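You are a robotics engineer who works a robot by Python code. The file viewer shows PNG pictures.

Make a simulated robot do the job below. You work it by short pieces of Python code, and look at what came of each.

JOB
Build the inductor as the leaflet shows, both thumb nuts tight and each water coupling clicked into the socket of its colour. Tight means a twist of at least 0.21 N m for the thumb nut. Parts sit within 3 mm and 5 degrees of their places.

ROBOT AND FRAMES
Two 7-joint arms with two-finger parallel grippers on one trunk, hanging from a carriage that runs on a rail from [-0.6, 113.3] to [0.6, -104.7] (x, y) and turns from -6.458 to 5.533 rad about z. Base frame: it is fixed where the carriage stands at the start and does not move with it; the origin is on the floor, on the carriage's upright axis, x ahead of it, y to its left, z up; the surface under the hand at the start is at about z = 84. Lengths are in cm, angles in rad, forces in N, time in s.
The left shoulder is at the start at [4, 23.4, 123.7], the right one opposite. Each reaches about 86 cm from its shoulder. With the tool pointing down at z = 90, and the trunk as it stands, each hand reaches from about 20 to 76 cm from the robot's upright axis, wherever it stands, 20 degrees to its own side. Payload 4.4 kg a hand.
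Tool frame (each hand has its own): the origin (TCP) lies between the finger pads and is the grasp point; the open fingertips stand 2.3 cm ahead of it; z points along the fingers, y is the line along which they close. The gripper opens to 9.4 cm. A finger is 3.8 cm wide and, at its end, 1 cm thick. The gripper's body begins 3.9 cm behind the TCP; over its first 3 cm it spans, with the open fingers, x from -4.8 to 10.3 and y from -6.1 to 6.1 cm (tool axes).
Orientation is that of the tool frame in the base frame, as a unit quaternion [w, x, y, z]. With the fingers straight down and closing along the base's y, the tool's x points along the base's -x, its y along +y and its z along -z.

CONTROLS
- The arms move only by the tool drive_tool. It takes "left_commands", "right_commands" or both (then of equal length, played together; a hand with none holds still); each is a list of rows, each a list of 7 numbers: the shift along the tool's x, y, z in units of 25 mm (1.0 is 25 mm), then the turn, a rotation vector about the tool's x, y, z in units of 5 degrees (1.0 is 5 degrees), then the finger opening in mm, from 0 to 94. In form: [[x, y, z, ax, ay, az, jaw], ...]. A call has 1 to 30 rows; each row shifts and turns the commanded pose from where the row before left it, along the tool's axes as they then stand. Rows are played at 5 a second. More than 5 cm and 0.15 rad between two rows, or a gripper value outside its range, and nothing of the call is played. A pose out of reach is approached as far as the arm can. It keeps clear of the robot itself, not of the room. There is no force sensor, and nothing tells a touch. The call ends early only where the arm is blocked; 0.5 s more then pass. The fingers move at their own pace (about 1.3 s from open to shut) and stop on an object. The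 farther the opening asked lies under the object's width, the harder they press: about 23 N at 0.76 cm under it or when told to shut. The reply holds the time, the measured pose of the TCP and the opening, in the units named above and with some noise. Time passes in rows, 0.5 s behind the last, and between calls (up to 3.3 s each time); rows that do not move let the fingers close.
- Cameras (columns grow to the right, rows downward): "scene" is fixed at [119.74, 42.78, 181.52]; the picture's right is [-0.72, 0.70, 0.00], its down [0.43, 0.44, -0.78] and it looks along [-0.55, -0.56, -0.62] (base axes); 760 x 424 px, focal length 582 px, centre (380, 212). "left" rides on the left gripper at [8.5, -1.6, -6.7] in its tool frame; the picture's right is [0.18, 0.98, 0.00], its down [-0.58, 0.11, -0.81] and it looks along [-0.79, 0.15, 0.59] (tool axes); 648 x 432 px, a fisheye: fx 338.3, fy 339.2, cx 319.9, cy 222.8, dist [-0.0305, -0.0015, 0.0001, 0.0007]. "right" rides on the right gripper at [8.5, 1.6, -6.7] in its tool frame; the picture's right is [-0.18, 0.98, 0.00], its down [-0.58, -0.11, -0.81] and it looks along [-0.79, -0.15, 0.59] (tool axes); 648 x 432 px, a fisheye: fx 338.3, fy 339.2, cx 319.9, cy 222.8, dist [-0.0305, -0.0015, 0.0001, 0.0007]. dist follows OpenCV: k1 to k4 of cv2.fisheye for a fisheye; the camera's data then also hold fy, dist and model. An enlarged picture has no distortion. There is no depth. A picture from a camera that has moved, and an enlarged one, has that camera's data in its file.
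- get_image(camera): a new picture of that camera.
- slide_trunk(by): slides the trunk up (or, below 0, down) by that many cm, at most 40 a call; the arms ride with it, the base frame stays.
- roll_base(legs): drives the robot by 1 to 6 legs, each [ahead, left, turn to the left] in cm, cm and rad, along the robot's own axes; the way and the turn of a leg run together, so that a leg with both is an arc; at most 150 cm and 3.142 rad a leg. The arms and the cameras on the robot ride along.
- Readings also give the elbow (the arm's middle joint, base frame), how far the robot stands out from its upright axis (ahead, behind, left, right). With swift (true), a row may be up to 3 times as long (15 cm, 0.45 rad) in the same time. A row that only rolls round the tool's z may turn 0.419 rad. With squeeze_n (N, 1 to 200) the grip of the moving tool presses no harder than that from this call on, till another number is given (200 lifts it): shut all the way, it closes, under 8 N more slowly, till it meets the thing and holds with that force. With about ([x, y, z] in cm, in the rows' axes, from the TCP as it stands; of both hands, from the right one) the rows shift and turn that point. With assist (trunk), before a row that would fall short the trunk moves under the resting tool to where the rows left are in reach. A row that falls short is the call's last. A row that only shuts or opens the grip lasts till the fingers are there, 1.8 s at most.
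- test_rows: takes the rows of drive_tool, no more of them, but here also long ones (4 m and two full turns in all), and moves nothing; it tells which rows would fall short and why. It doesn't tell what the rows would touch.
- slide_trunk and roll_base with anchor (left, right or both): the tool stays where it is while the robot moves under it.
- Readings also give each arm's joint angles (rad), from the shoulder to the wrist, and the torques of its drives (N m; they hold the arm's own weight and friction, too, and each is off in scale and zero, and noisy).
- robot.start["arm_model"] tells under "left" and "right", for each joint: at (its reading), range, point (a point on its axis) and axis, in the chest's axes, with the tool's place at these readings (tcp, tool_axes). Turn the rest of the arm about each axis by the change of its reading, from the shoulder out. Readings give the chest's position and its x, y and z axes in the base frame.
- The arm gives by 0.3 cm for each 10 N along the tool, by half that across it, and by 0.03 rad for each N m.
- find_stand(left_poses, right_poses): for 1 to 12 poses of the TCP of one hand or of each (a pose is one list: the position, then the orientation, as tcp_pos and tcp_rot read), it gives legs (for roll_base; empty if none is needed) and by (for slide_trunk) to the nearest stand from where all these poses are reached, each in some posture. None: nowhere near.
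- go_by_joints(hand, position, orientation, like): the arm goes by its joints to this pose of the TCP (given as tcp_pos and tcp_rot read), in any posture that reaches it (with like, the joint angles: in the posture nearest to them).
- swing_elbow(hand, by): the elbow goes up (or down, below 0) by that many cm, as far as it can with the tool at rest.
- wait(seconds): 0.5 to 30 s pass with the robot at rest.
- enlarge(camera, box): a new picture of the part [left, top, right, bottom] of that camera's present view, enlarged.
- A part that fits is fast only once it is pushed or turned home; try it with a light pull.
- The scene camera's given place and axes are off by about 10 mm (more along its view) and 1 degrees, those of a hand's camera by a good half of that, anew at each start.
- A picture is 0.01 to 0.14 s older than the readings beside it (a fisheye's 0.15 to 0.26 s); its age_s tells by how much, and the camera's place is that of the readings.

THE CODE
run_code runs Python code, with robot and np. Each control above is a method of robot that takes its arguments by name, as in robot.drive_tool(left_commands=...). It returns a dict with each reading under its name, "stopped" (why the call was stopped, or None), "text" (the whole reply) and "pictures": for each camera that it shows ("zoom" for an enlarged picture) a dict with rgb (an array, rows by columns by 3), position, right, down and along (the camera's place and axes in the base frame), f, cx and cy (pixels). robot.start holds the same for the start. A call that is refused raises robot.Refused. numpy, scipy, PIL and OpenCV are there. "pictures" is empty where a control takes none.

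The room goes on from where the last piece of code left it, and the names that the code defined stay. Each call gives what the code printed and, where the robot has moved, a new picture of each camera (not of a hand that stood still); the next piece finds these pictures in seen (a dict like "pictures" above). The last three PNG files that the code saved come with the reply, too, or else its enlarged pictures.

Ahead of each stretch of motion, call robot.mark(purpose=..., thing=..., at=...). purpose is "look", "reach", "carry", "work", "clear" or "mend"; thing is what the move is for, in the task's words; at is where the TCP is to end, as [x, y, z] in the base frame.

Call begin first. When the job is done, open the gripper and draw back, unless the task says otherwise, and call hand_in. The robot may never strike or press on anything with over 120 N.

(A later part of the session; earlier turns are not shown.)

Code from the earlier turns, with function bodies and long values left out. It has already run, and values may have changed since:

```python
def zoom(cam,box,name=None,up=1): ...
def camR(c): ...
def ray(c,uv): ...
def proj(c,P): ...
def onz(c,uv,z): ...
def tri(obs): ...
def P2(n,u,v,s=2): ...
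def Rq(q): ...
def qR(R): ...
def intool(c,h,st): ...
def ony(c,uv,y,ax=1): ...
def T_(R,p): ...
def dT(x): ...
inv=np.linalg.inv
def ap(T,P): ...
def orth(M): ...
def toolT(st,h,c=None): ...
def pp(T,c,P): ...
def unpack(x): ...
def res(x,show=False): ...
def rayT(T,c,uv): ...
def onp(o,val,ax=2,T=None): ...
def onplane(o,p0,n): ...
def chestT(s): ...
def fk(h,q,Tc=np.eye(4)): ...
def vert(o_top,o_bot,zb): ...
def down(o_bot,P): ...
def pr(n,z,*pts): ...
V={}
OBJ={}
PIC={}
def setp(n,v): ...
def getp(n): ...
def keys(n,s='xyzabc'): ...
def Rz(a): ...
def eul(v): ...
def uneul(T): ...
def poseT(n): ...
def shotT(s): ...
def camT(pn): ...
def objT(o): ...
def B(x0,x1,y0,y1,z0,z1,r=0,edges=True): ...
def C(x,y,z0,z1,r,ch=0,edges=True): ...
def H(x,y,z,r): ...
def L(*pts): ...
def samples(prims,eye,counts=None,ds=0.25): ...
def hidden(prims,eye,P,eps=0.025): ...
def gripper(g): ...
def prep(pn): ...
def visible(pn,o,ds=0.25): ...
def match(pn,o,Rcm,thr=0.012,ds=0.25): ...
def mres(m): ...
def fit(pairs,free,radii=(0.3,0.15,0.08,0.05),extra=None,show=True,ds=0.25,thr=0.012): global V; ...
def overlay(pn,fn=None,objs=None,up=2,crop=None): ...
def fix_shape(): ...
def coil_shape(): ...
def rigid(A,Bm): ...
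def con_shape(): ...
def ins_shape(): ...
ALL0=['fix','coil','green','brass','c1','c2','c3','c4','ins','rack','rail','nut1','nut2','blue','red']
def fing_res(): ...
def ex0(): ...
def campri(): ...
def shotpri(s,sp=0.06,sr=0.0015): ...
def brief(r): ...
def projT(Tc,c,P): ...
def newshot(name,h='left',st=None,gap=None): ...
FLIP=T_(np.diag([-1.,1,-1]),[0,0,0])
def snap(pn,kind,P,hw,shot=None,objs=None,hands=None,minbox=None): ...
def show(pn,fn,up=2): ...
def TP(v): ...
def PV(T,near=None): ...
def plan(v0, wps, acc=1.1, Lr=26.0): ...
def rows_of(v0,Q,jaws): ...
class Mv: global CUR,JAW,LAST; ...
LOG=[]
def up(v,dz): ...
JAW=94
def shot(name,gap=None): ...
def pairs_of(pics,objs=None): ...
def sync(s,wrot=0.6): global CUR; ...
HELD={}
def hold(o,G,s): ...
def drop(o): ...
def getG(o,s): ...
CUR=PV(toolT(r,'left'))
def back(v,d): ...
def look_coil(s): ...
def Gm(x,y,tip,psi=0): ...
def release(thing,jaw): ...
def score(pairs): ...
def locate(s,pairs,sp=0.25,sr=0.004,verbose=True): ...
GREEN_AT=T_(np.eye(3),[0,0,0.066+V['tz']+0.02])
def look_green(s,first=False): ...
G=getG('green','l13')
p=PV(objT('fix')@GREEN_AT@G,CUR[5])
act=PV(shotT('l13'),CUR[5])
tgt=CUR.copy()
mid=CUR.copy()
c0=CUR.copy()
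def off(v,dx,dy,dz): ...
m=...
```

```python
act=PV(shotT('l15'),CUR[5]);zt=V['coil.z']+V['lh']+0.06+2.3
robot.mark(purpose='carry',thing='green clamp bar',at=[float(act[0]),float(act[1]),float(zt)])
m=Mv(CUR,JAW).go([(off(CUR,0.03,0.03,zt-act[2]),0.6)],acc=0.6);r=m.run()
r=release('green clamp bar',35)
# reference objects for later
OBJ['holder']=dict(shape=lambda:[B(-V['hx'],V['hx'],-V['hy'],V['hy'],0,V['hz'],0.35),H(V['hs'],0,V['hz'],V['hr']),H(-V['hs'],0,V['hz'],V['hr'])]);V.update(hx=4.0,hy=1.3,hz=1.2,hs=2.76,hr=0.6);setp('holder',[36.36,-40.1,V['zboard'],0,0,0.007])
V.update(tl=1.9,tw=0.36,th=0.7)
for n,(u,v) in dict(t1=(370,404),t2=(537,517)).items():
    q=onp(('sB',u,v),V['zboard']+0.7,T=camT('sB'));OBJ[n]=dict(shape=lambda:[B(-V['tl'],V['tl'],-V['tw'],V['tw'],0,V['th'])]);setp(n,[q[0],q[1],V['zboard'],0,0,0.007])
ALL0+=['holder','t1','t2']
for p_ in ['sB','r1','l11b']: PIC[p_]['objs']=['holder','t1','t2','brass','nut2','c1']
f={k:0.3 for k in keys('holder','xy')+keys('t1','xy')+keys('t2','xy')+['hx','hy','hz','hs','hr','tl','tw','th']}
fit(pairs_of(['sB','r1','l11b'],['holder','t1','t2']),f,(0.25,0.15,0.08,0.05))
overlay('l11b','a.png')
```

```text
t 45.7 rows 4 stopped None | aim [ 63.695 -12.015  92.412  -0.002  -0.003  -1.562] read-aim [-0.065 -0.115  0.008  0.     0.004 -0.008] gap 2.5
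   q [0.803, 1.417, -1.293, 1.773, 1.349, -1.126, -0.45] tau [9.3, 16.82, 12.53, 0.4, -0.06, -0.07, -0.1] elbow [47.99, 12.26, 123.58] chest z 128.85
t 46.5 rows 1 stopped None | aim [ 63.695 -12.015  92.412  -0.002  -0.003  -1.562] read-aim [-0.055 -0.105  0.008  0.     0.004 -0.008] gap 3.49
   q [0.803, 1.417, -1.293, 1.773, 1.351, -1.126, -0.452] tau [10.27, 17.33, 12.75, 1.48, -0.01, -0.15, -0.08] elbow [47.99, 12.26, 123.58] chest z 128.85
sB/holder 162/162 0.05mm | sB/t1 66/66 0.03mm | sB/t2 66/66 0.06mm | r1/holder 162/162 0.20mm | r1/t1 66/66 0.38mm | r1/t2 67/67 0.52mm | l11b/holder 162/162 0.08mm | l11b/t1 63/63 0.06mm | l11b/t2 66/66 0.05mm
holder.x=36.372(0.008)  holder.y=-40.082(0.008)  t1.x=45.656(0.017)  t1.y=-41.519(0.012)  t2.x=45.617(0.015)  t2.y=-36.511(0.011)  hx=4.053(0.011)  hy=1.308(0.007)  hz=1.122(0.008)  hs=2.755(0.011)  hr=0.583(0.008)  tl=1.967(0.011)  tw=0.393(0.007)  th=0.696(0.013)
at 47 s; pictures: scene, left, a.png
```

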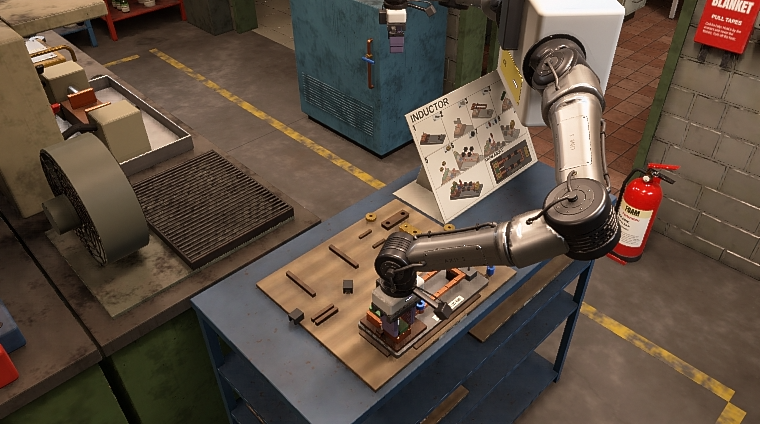

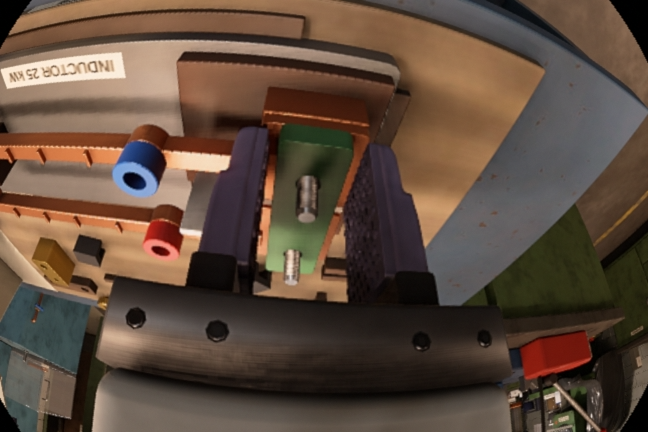

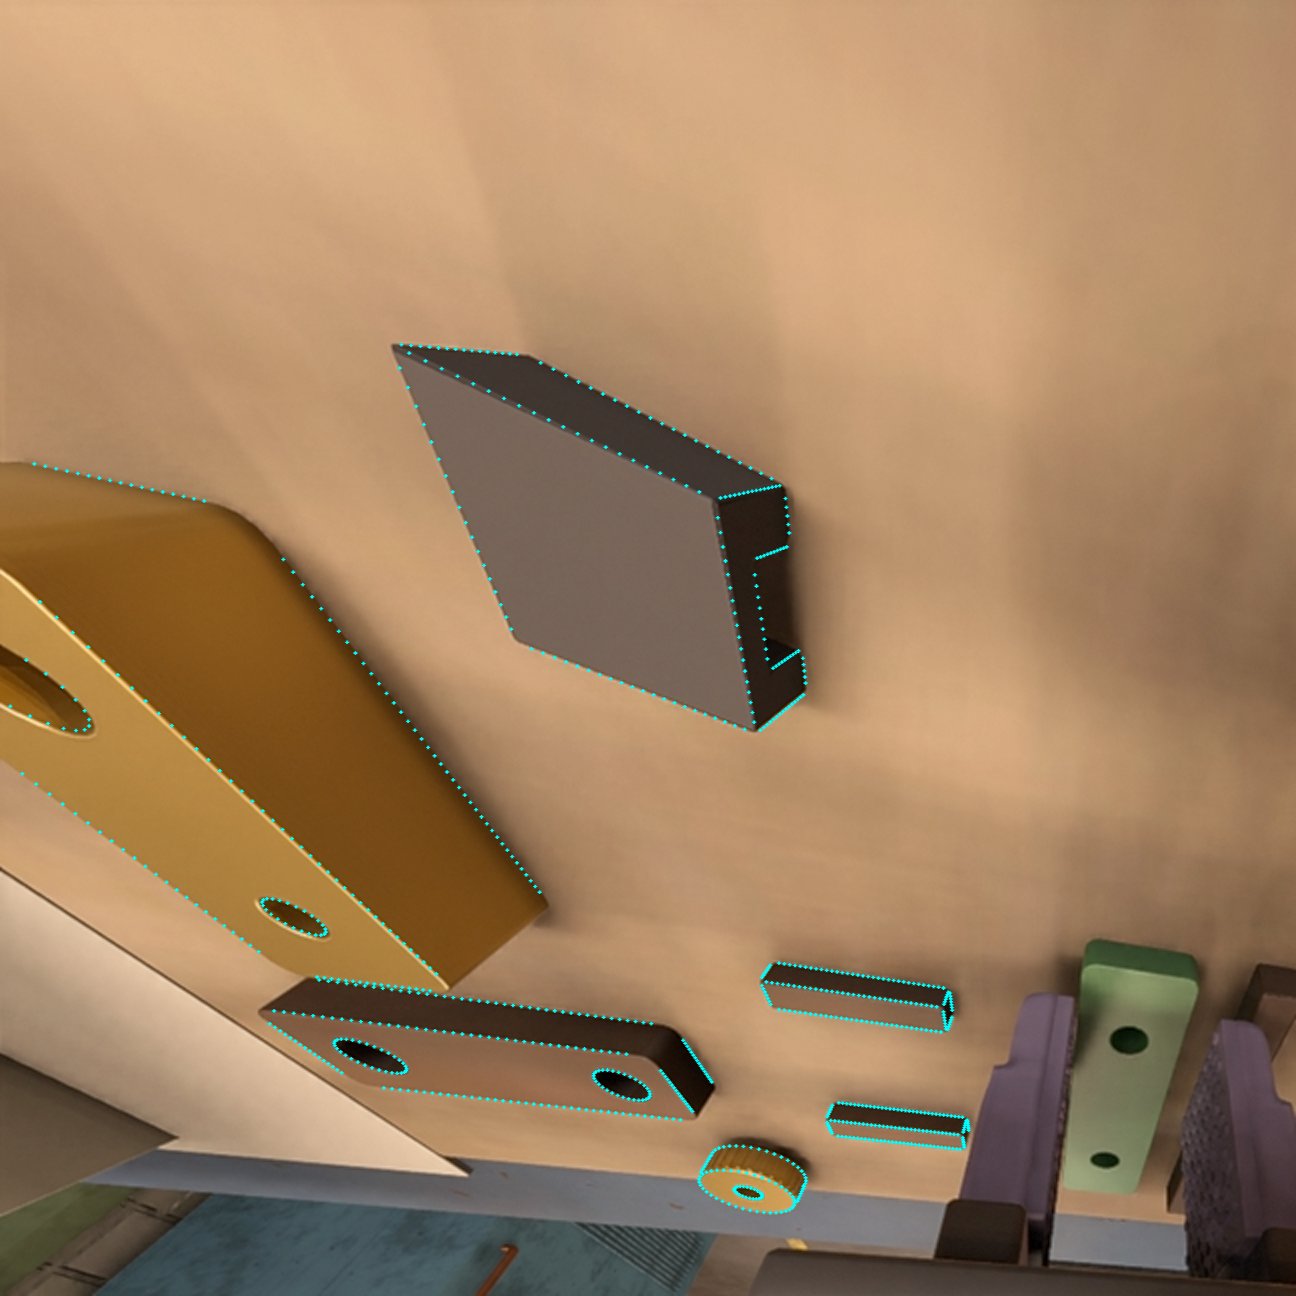

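```python
OBJ['green'].pop('frame');setp('green',uneul(objT('fix')@GREEN_AT))
shot('l16');snap('l16a','left',[63.5,-14,90.5],5.0,'l16');snap('l16b','left',[57,-15,90],6.5,'l16')
locate('l16',pairs_of(['l16a','l16b'],['fix','ins','coil']))
fit([('l16a','green')],{'green.x':0.05,'green.y':0.05,'green.z':0.05,'green.c':0.02,'green.a':0.01},(0.15,0.08,0.04));print('green vs seat',uneul(inv(objT('fix')@GREEN_AT)@objT('green')))
overlay('l16a','a.png')
sync('l16',0.5)
def nutpose(n,psi,tip=0.35): return np.array([V[n+'.x'],V[n+'.y'],V['zboard']+tip+2.3,0,0,psi])
g=nutpose('nut2',0.1);a=up(CUR,4.8);a[3:5]=0
m=Mv(CUR,JAW).go([(a,2.5,2.0),(up(g,6.0),4.3,3.2),(g,1.2)],jaw=38,jseg=1).grip(38,2).test()
print(np.array(m.Q)[:,[0,1,2,5]])
```

```text
shot l16 cam-derived minus aim [-0.022 -0.179  0.209  0.002  0.004 -0.009] age 0.205
l16a/fix 145/154 0.06mm | l16a/ins 27/27 0.09mm | l16a/coil 78/79 0.06mm | l16b/fix 179/179 0.10mm | l16b/ins 23/23 0.14mm | l16b/coil 284/284 0.10mm
Tl16.x=-0.090(0.009)  Tl16.y=-0.096(0.006)  Tl16.z=0.057(0.010)  Tl16.a=0.002(0.001)  Tl16.b=-0.001(0.001)  Tl16.c=-0.001(0.001)
score 0.87 tool-aim [-0.096 -0.09  -0.057 -0.     0.003 -0.009]
l16a/green 156/156 0.05mm
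green.x=63.544(0.006)  green.y=-14.825(0.029)  green.z=89.721(0.023)  green.c=0.001(0.002)  green.a=-0.001(0.004)
green vs seat [ 0.025  0.019  0.024 -0.001  0.    -0.005]
25 rows: every row is in reach
[[ 63.599 -12.105  92.887  -1.567]
 [ 63.599 -12.105  94.485  -1.567]
 [ 63.475 -12.281  96.412  -1.558]
 [ 62.884 -13.12   97.047  -1.515]
 [ 61.831 -14.615  96.898  -1.439]
 [ 60.362 -16.7    96.686  -1.333]
 [ 58.707 -19.049  96.446  -1.214]
 [ 57.053 -21.397  96.207  -1.095]
 [ 55.398 -23.746  95.967  -0.976]
 [ 53.744 -26.094  95.728  -0.857]
 [ 52.089 -28.443  95.488  -0.738]
 [ 50.435 -30.791  95.249  -0.619]
 [ 48.78  -33.139  95.01   -0.499]
 [ 47.126 -35.488  94.77   -0.38 ]
 [ 45.471 -37.836  94.531  -0.261]
 [ 43.817 -40.185  94.291  -0.142]
 [ 42.278 -42.368  94.068  -0.031]
 [ 41.155 -43.962  93.701   0.05 ]
 [ 40.571 -44.791  92.263   0.092]
 [ 40.457 -44.953  90.695   0.1  ]
 [ 40.457 -44.953  89.512   0.1  ]
 [ 40.457 -44.953  88.337   0.1  ]
 [ 40.457 -44.953  87.805   0.1  ]
 [ 40.457 -44.953  87.805   0.1  ]
 [ 40.457 -44.953  87.805   0.1  ]]
at 47 s; pictures: scene, a.png
```

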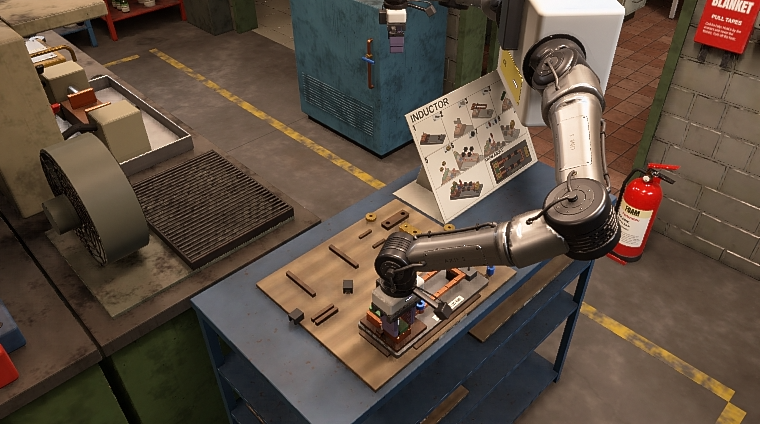

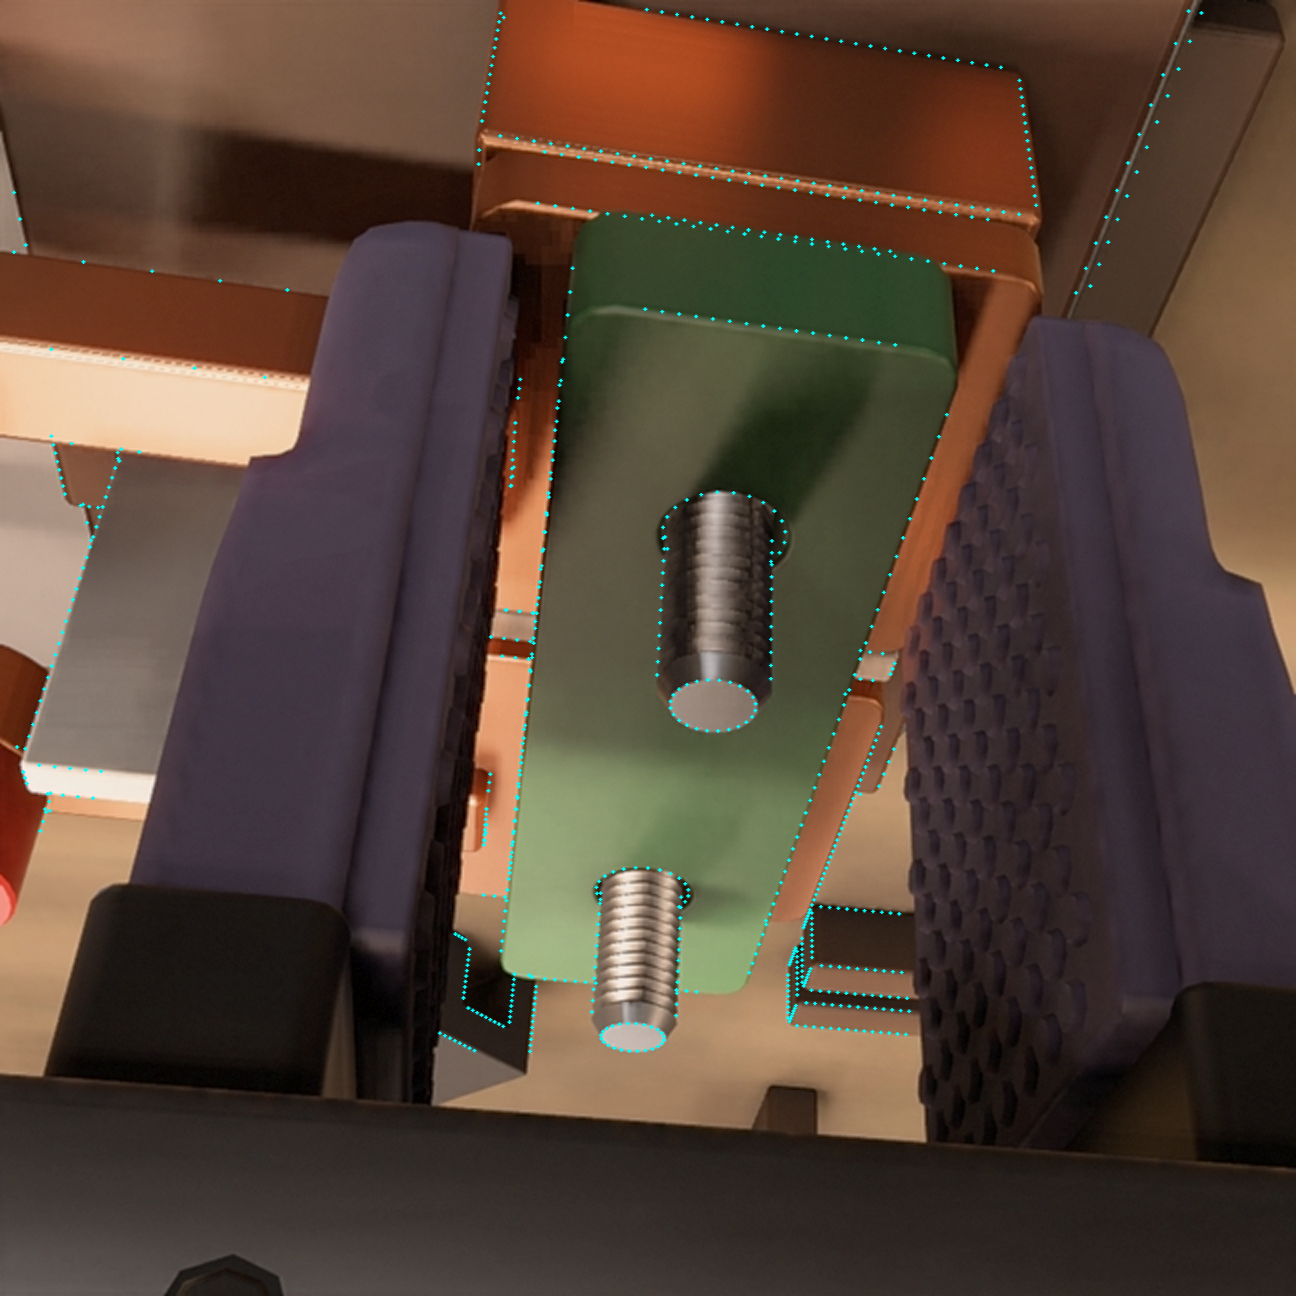

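```python
m=Mv(CUR,JAW).go([(a,2.5,2.0),(up(g,6.5),4.3,3.2),(up(g,1.3),1.4)],jaw=38,jseg=1).grip(38,2)
robot.mark(purpose='reach',thing='thumb nut',at=list(g[:3]));r=m.run()
shot('l17');snap('l17a','left',[V['nut2.x'],V['nut2.y'],86.2],2.6,'l17');snap('l17b','left',[41,-40,86],6,'l17')
locate('l17',pairs_of(['l17b'],['holder','t1','t2','brass','rail','nut2']))
overlay('l17a','a.png');overlay('l17b','b.png')
```

```text
t 51.4 rows 24 stopped None | aim [ 40.457 -44.953  89.105   0.      0.      0.1  ] read-aim [-0.067 -0.077 -0.015  0.004 -0.002  0.002] gap 3.8
   q [0.824, 0.562, -1.29, 1.843, 0.935, -1.59, 2.014] tau [17.92, 3.5, 11.46, 5.6, 0.03, -0.1, -0.02] elbow [48.91, -13.56, 106.66] chest z 128.76
shot l17 cam-derived minus aim [ 0.082 -0.037  0.136  0.006 -0.     0.003] age 0.188
l17b/holder 111/116 0.11mm | l17b/t1 28/28 0.06mm | l17b/t2 19/23 0.04mm | l17b/brass 58/59 0.08mm | l17b/nut2 69/69 0.15mm
Tl17.x=0.096(0.021)  Tl17.y=-0.196(0.011)  Tl17.z=0.080(0.022)  Tl17.a=0.001(0.002)  Tl17.b=-0.003(0.002)  Tl17.c=0.000(0.001)
score 0.80 tool-aim [-0.075 -0.204 -0.081  0.004 -0.003  0.002]
at 51 s; pictures: scene, left, a.png, b.png
```

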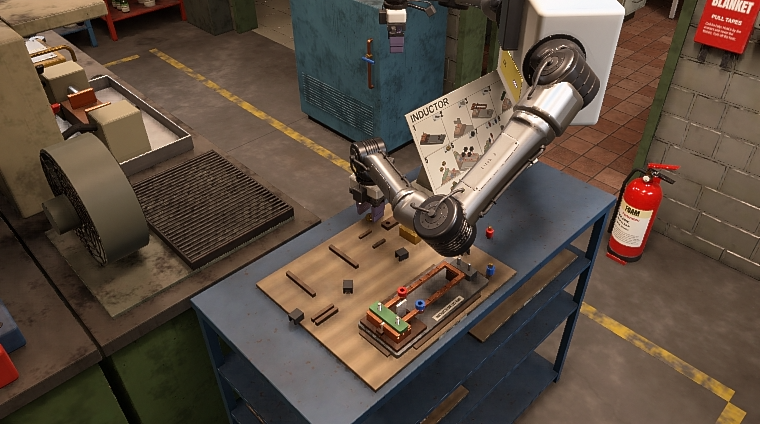

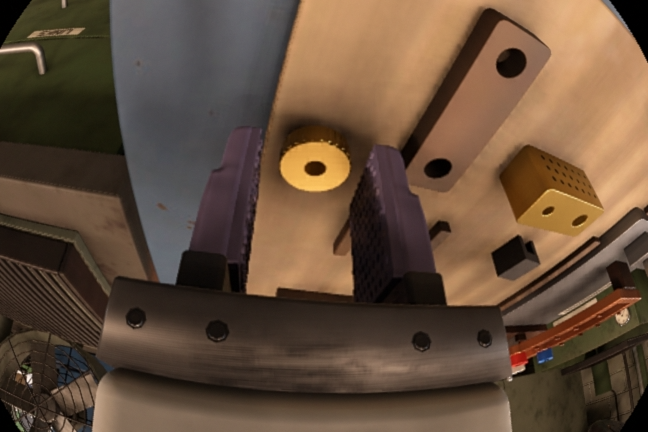

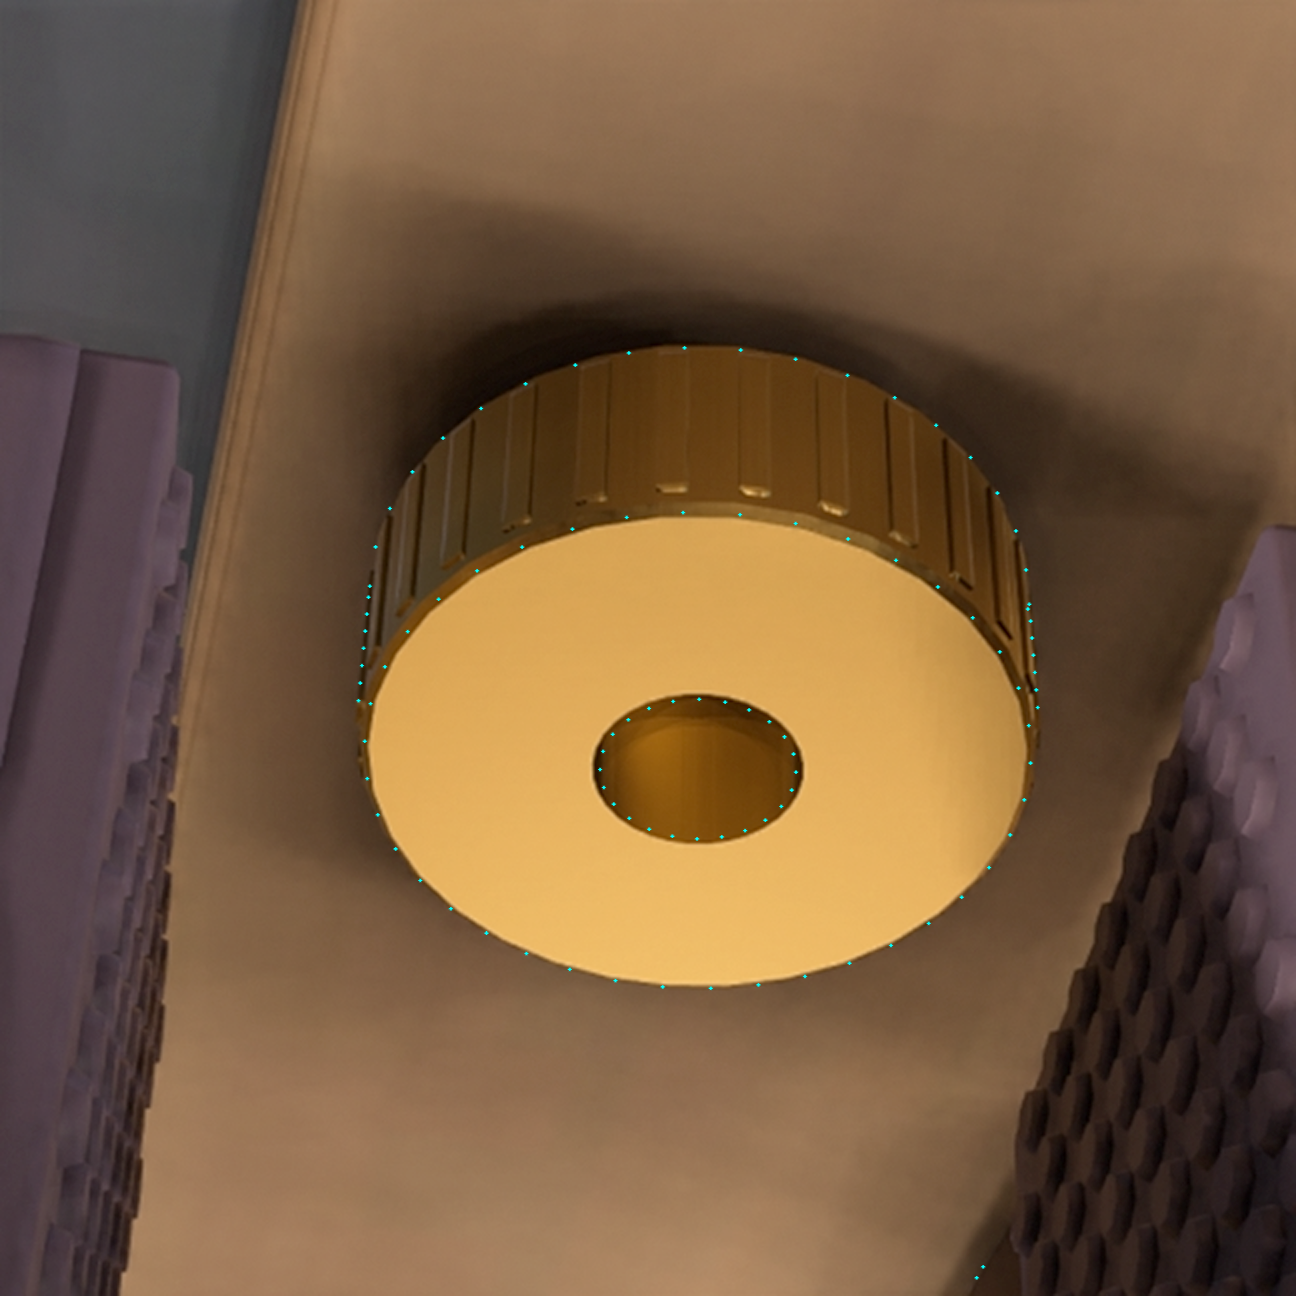

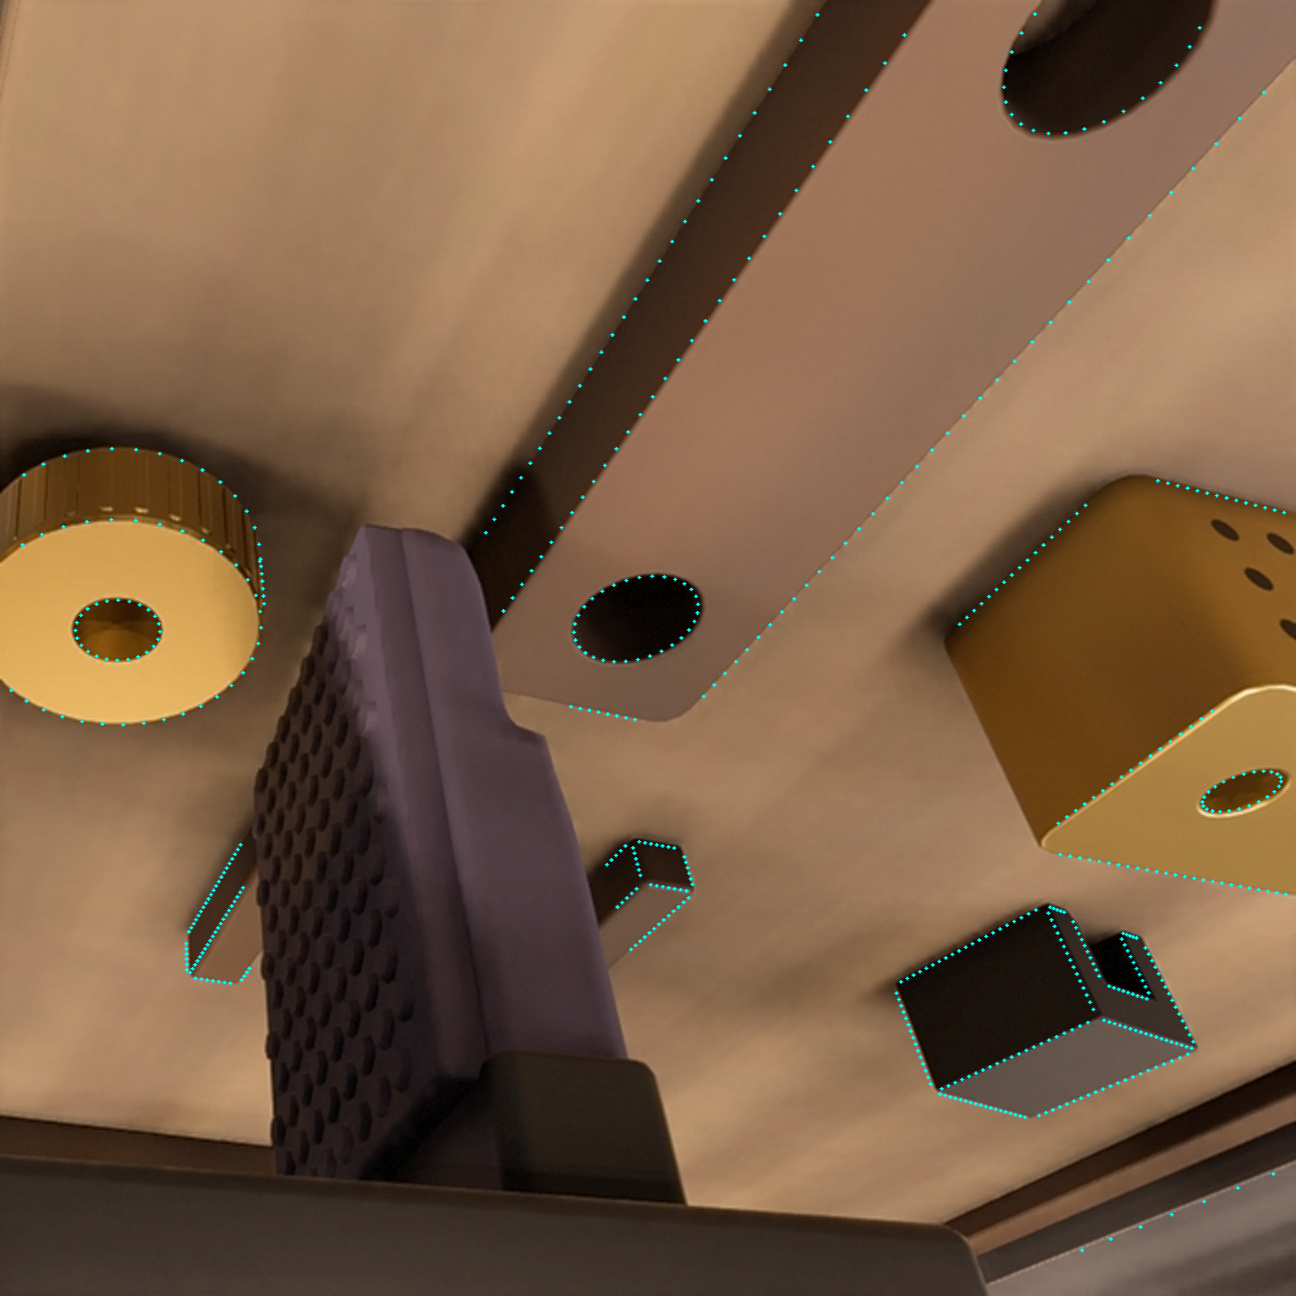

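```python
V['nch']=0.055
for n in ('nut1','nut2'): OBJ[n]['shape']=lambda:[C(0,0,0,V['nh'],V['nr'],V['nch']),H(0,0,V['nh'],V['nhr'])]
V['nhr']=0.43;PIC['l17b']['objs']=['holder','t1','t2','brass','rail','nut2','c1']
f=shotpri('l17',0.25,0.003);f.update({k:0.05 for k in keys('nut2','xyz')+['nr','nh','nhr','nch']})
fit(pairs_of(['l17b'],['holder','t1','t2','brass','nut2','c1'])+[('l17a','nut2'),('sB','nut2'),('l11b','nut2')],f,(0.05,0.035))
V['nut1.z']=V['nut2.z'];print(PV(shotT('l17'))-CUR,'nut top over board',V['nut2.z']+V['nh']-V['zboard'])
def goal(s,target):
    # commanded pose that shifts the measured tool onto target; orientation left alone
    act=PV(shotT(s),CUR[5]);v=CUR.copy();v[:3]+=np.array(target[:3])-act[:3];return v
def rebase(s):
    global CUR
    CUR=CUR.copy();CUR[:3]=PV(shotT(s))[:3]
rebase('l17');g=CUR.copy();g[:3]=nutpose('nut2',0)[:3]
m=Mv(CUR,JAW).go([(g,0.6)],acc=0.7).grip(0);r=m.run()
shot('l18');snap('l18a','left',[V['nut2.x'],V['nut2.y'],86.2],2.6,'l18');snap('l18b','left',[41,-40,86],6,'l18')
locate('l18',pairs_of(['l18b'],['holder','t1','t2','brass','rail','c1']))
fit([('l18a','nut2')],{'nut2.x':0.1,'nut2.y':0.1},(0.15,0.08,0.04));print('nut in tool',uneul(FLIP@inv(shotT('l18'))@objT('nut2')))
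overlay('l18a','a.png')
```

```text
l17b/holder 110/116 0.10mm | l17b/t1 27/27 0.13mm | l17b/t2 18/23 0.10mm | l17b/brass 58/59 0.10mm | l17b/nut2 68/68 0.02mm | l17b/c1 87/87 0.09mm | l17a/nut2 84/84 0.04mm | sB/nut2 86/86 0.08mm | l11b/nut2 85/85 0.20mm
Tl17.x=0.087(0.022)  Tl17.y=-0.205(0.010)  Tl17.z=0.092(0.020)  Tl17.a=-0.000(0.001)  Tl17.b=-0.003(0.001)  Tl17.c=0.002(0.001)  nut2.x=40.460(0.010)  nut2.y=-44.965(0.009)  nut2.z=85.555(0.017)  nr=1.411(0.009)  nh=0.939(0.017)  nhr=0.428(0.007)  nch=0.048(0.011)
[-0.065 -0.213 -0.093  0.006 -0.004  0.001] nut top over board 1.3391895213386533
t 53.3 rows 4 stopped None | aim [ 40.46  -44.965  87.805   0.      0.      0.1  ] read-aim [ 0.08  -0.135  0.115  0.004 -0.004  0.002] gap 2.73
   q [0.82, 0.565, -1.312, 1.826, 0.927, -1.56, 2.012] tau [18.26, 2.91, 11.1, 5.78, 0.1, -0.07, 0.02] elbow [48.67, -13.37, 106.62] chest z 128.65
shot l18 cam-derived minus aim [ 0.088  0.114  0.23   0.006 -0.002  0.003] age 0.194
l18b/holder 112/117 0.09mm | l18b/t1 12/12 0.24mm | l18b/t2 30/35 0.14mm | l18b/brass 60/60 0.09mm | l18b/c1 87/87 0.09mm
Tl18.x=0.030(0.023)  Tl18.y=0.010(0.015)  Tl18.z=0.024(0.027)  Tl18.a=0.001(0.002)  Tl18.b=-0.003(0.002)  Tl18.c=0.002(0.001)
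score 0.81 tool-aim [-0.03   0.007 -0.024  0.006 -0.004  0.001]
l18a/nut2 65/65 0.04mm
nut2.x=40.451(0.010)  nut2.y=-44.959(0.011)
nut in tool [ 0.011 -0.016 -2.226 -0.006  0.004 -0.101]
at 53 s; pictures: scene, left, a.png
```

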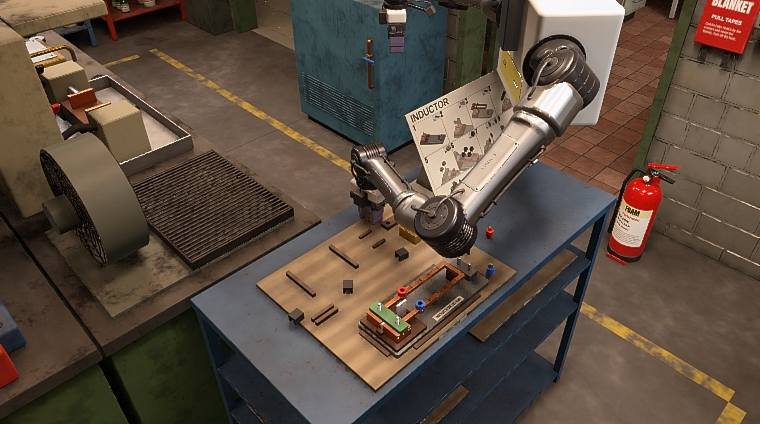

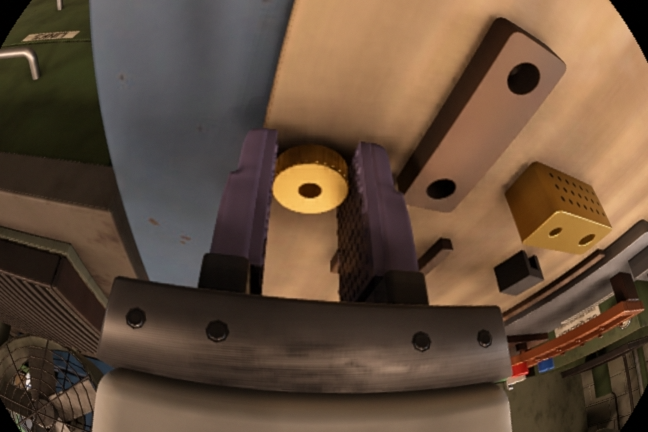

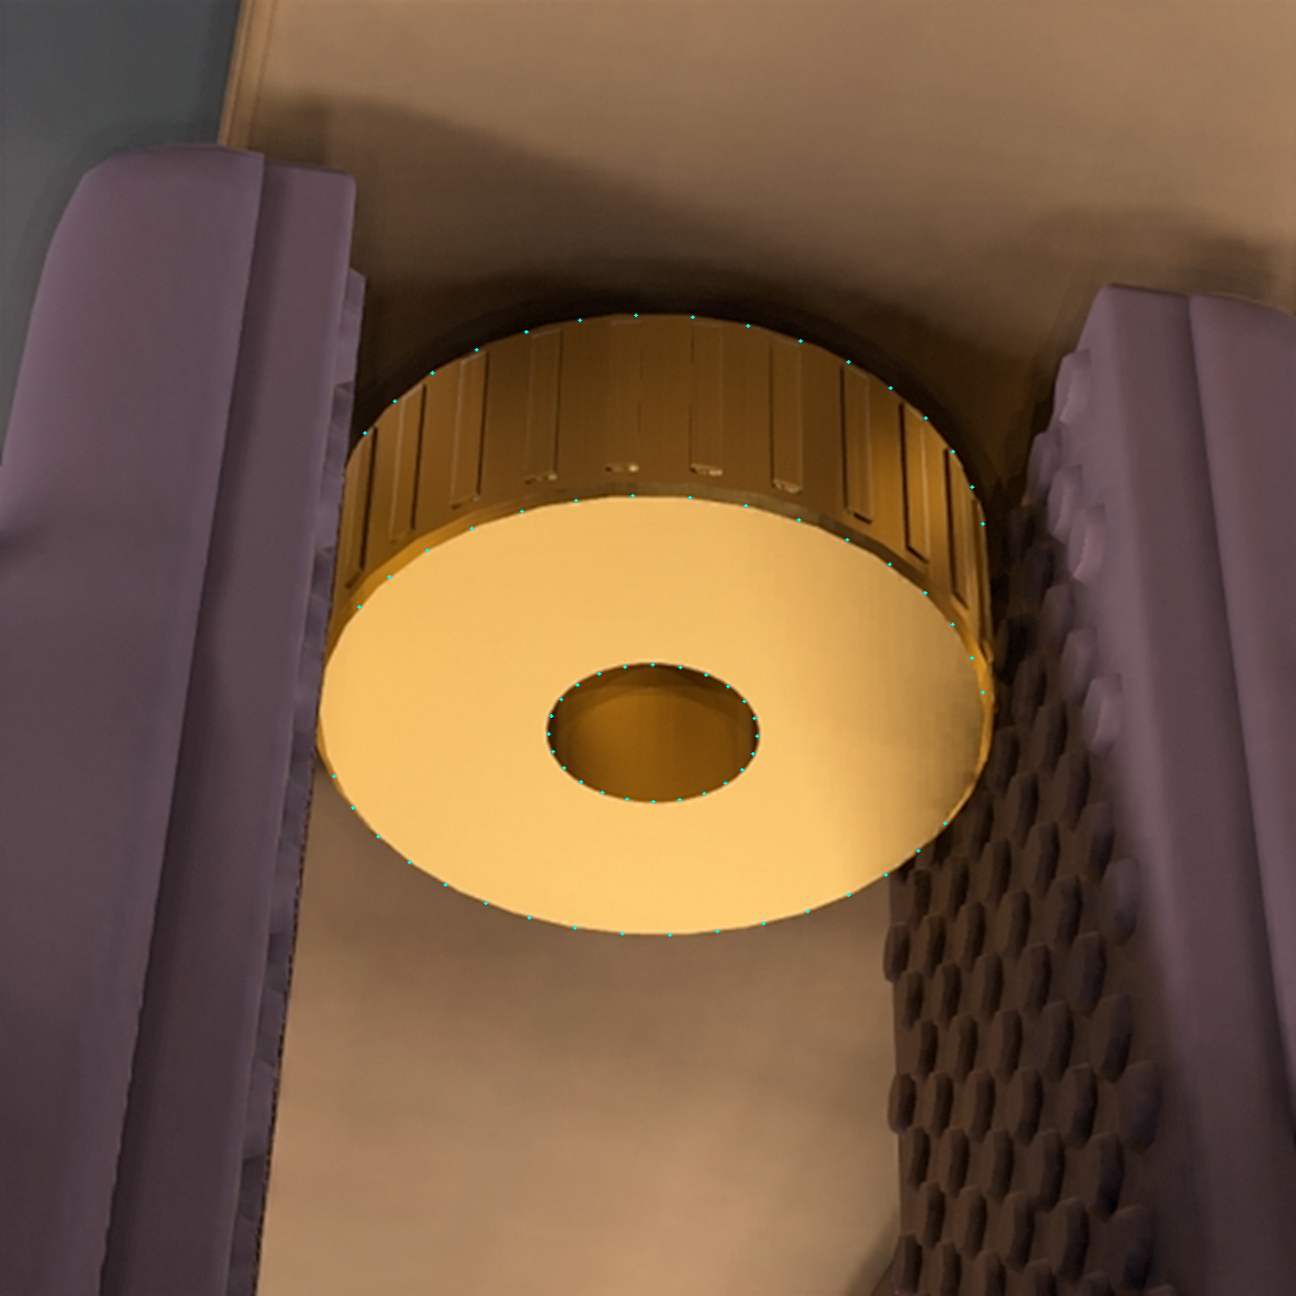

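```python
Gn=getG('nut2','l18');rebase('l18');hold('nut2',Gn,'l18')
def stud(sg): return ap(objT('fix'),[0,sg*V['sy'],0])
NB=0.40  # collar under the model's base
ZC=V['fix.z']+3.2+NB+2.226
p=np.r_[stud(-1)[:2],ZC,0,0,1.65]
a=up(CUR,8.5)
m=Mv(CUR,JAW).go([(a,3.0,4.5),(up(p,4.3),4.3,1.7),(up(p,1.1),1.2)]).grip(0,2).test()
robot.mark(purpose='carry',thing='thumb nut',at=list(p[:3]));r=m.run()
def look_nut(s,n,sg,fz=0.01,others=(),scene=True):
    shot(s);HELD['s']=s;c=stud(sg)
    snap(s+'a','left',[c[0],c[1],CUR[2]-2.0],2.8,s);snap(s+'b','left',[61,-15,90],7.5,s)
    if scene: snap('s'+s,'scene',[62.5,-15,91.5],5,hands=[s])
    locate(s,pairs_of([s+'b'],['fix','ins','coil','green']+list(others))+pairs_of([s+'a'],['fix','green']),verbose=False)
    fit([(s+'a',n)],{n+'.x':0.1,n+'.y':0.05,n+'.z':fz},(0.15,0.08,0.04))
    d=ap(inv(objT('fix')),objT(n)[:3,3])-[0,sg*V['sy'],NB];print('nut collar vs stud foot',d,' tool vs stud',ap(inv(objT('fix')),shotT(s)[:3,3])-[0,sg*V['sy'],0]);return d
d=look_nut('l19','nut2',-1)
overlay('l19a','a.png');overlay('l19b','b.png');overlay('sl19','c.png')
```

```text
23 rows: every row is in reach
t 58.0 rows 23 stopped None | aim [ 63.537 -17.448  95.981   0.      0.      1.65 ] read-aim [ 0.283  0.138  0.369 -0.001  0.004 -0.001] gap 2.73
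   q [0.602, 1.309, -0.881, 1.808, 1.293, -1.368, 2.82] tau [12.23, 19.67, 13.69, 2.08, 0.08, -0.08, 0.02] elbow [48.6, 11.03, 120.06] chest z 128.6
shot l19 cam-derived minus aim [ 0.193  0.088  0.446 -0.     0.004 -0.004] age 0.175
score 0.85 tool-aim [ 0.162  0.172  0.217 -0.003  0.002 -0.005]
l19a/nut2 65/65 0.05mm
nut2.x=0.008(0.014)  nut2.y=-0.019(0.011)  nut2.z=-2.227(0.010)
nut collar vs stud foot [0.187 0.176 4.517]  tool vs stud [0.163 0.17  7.143]
at 58 s; pictures: scene, left, a.png, b.png, c.png
```

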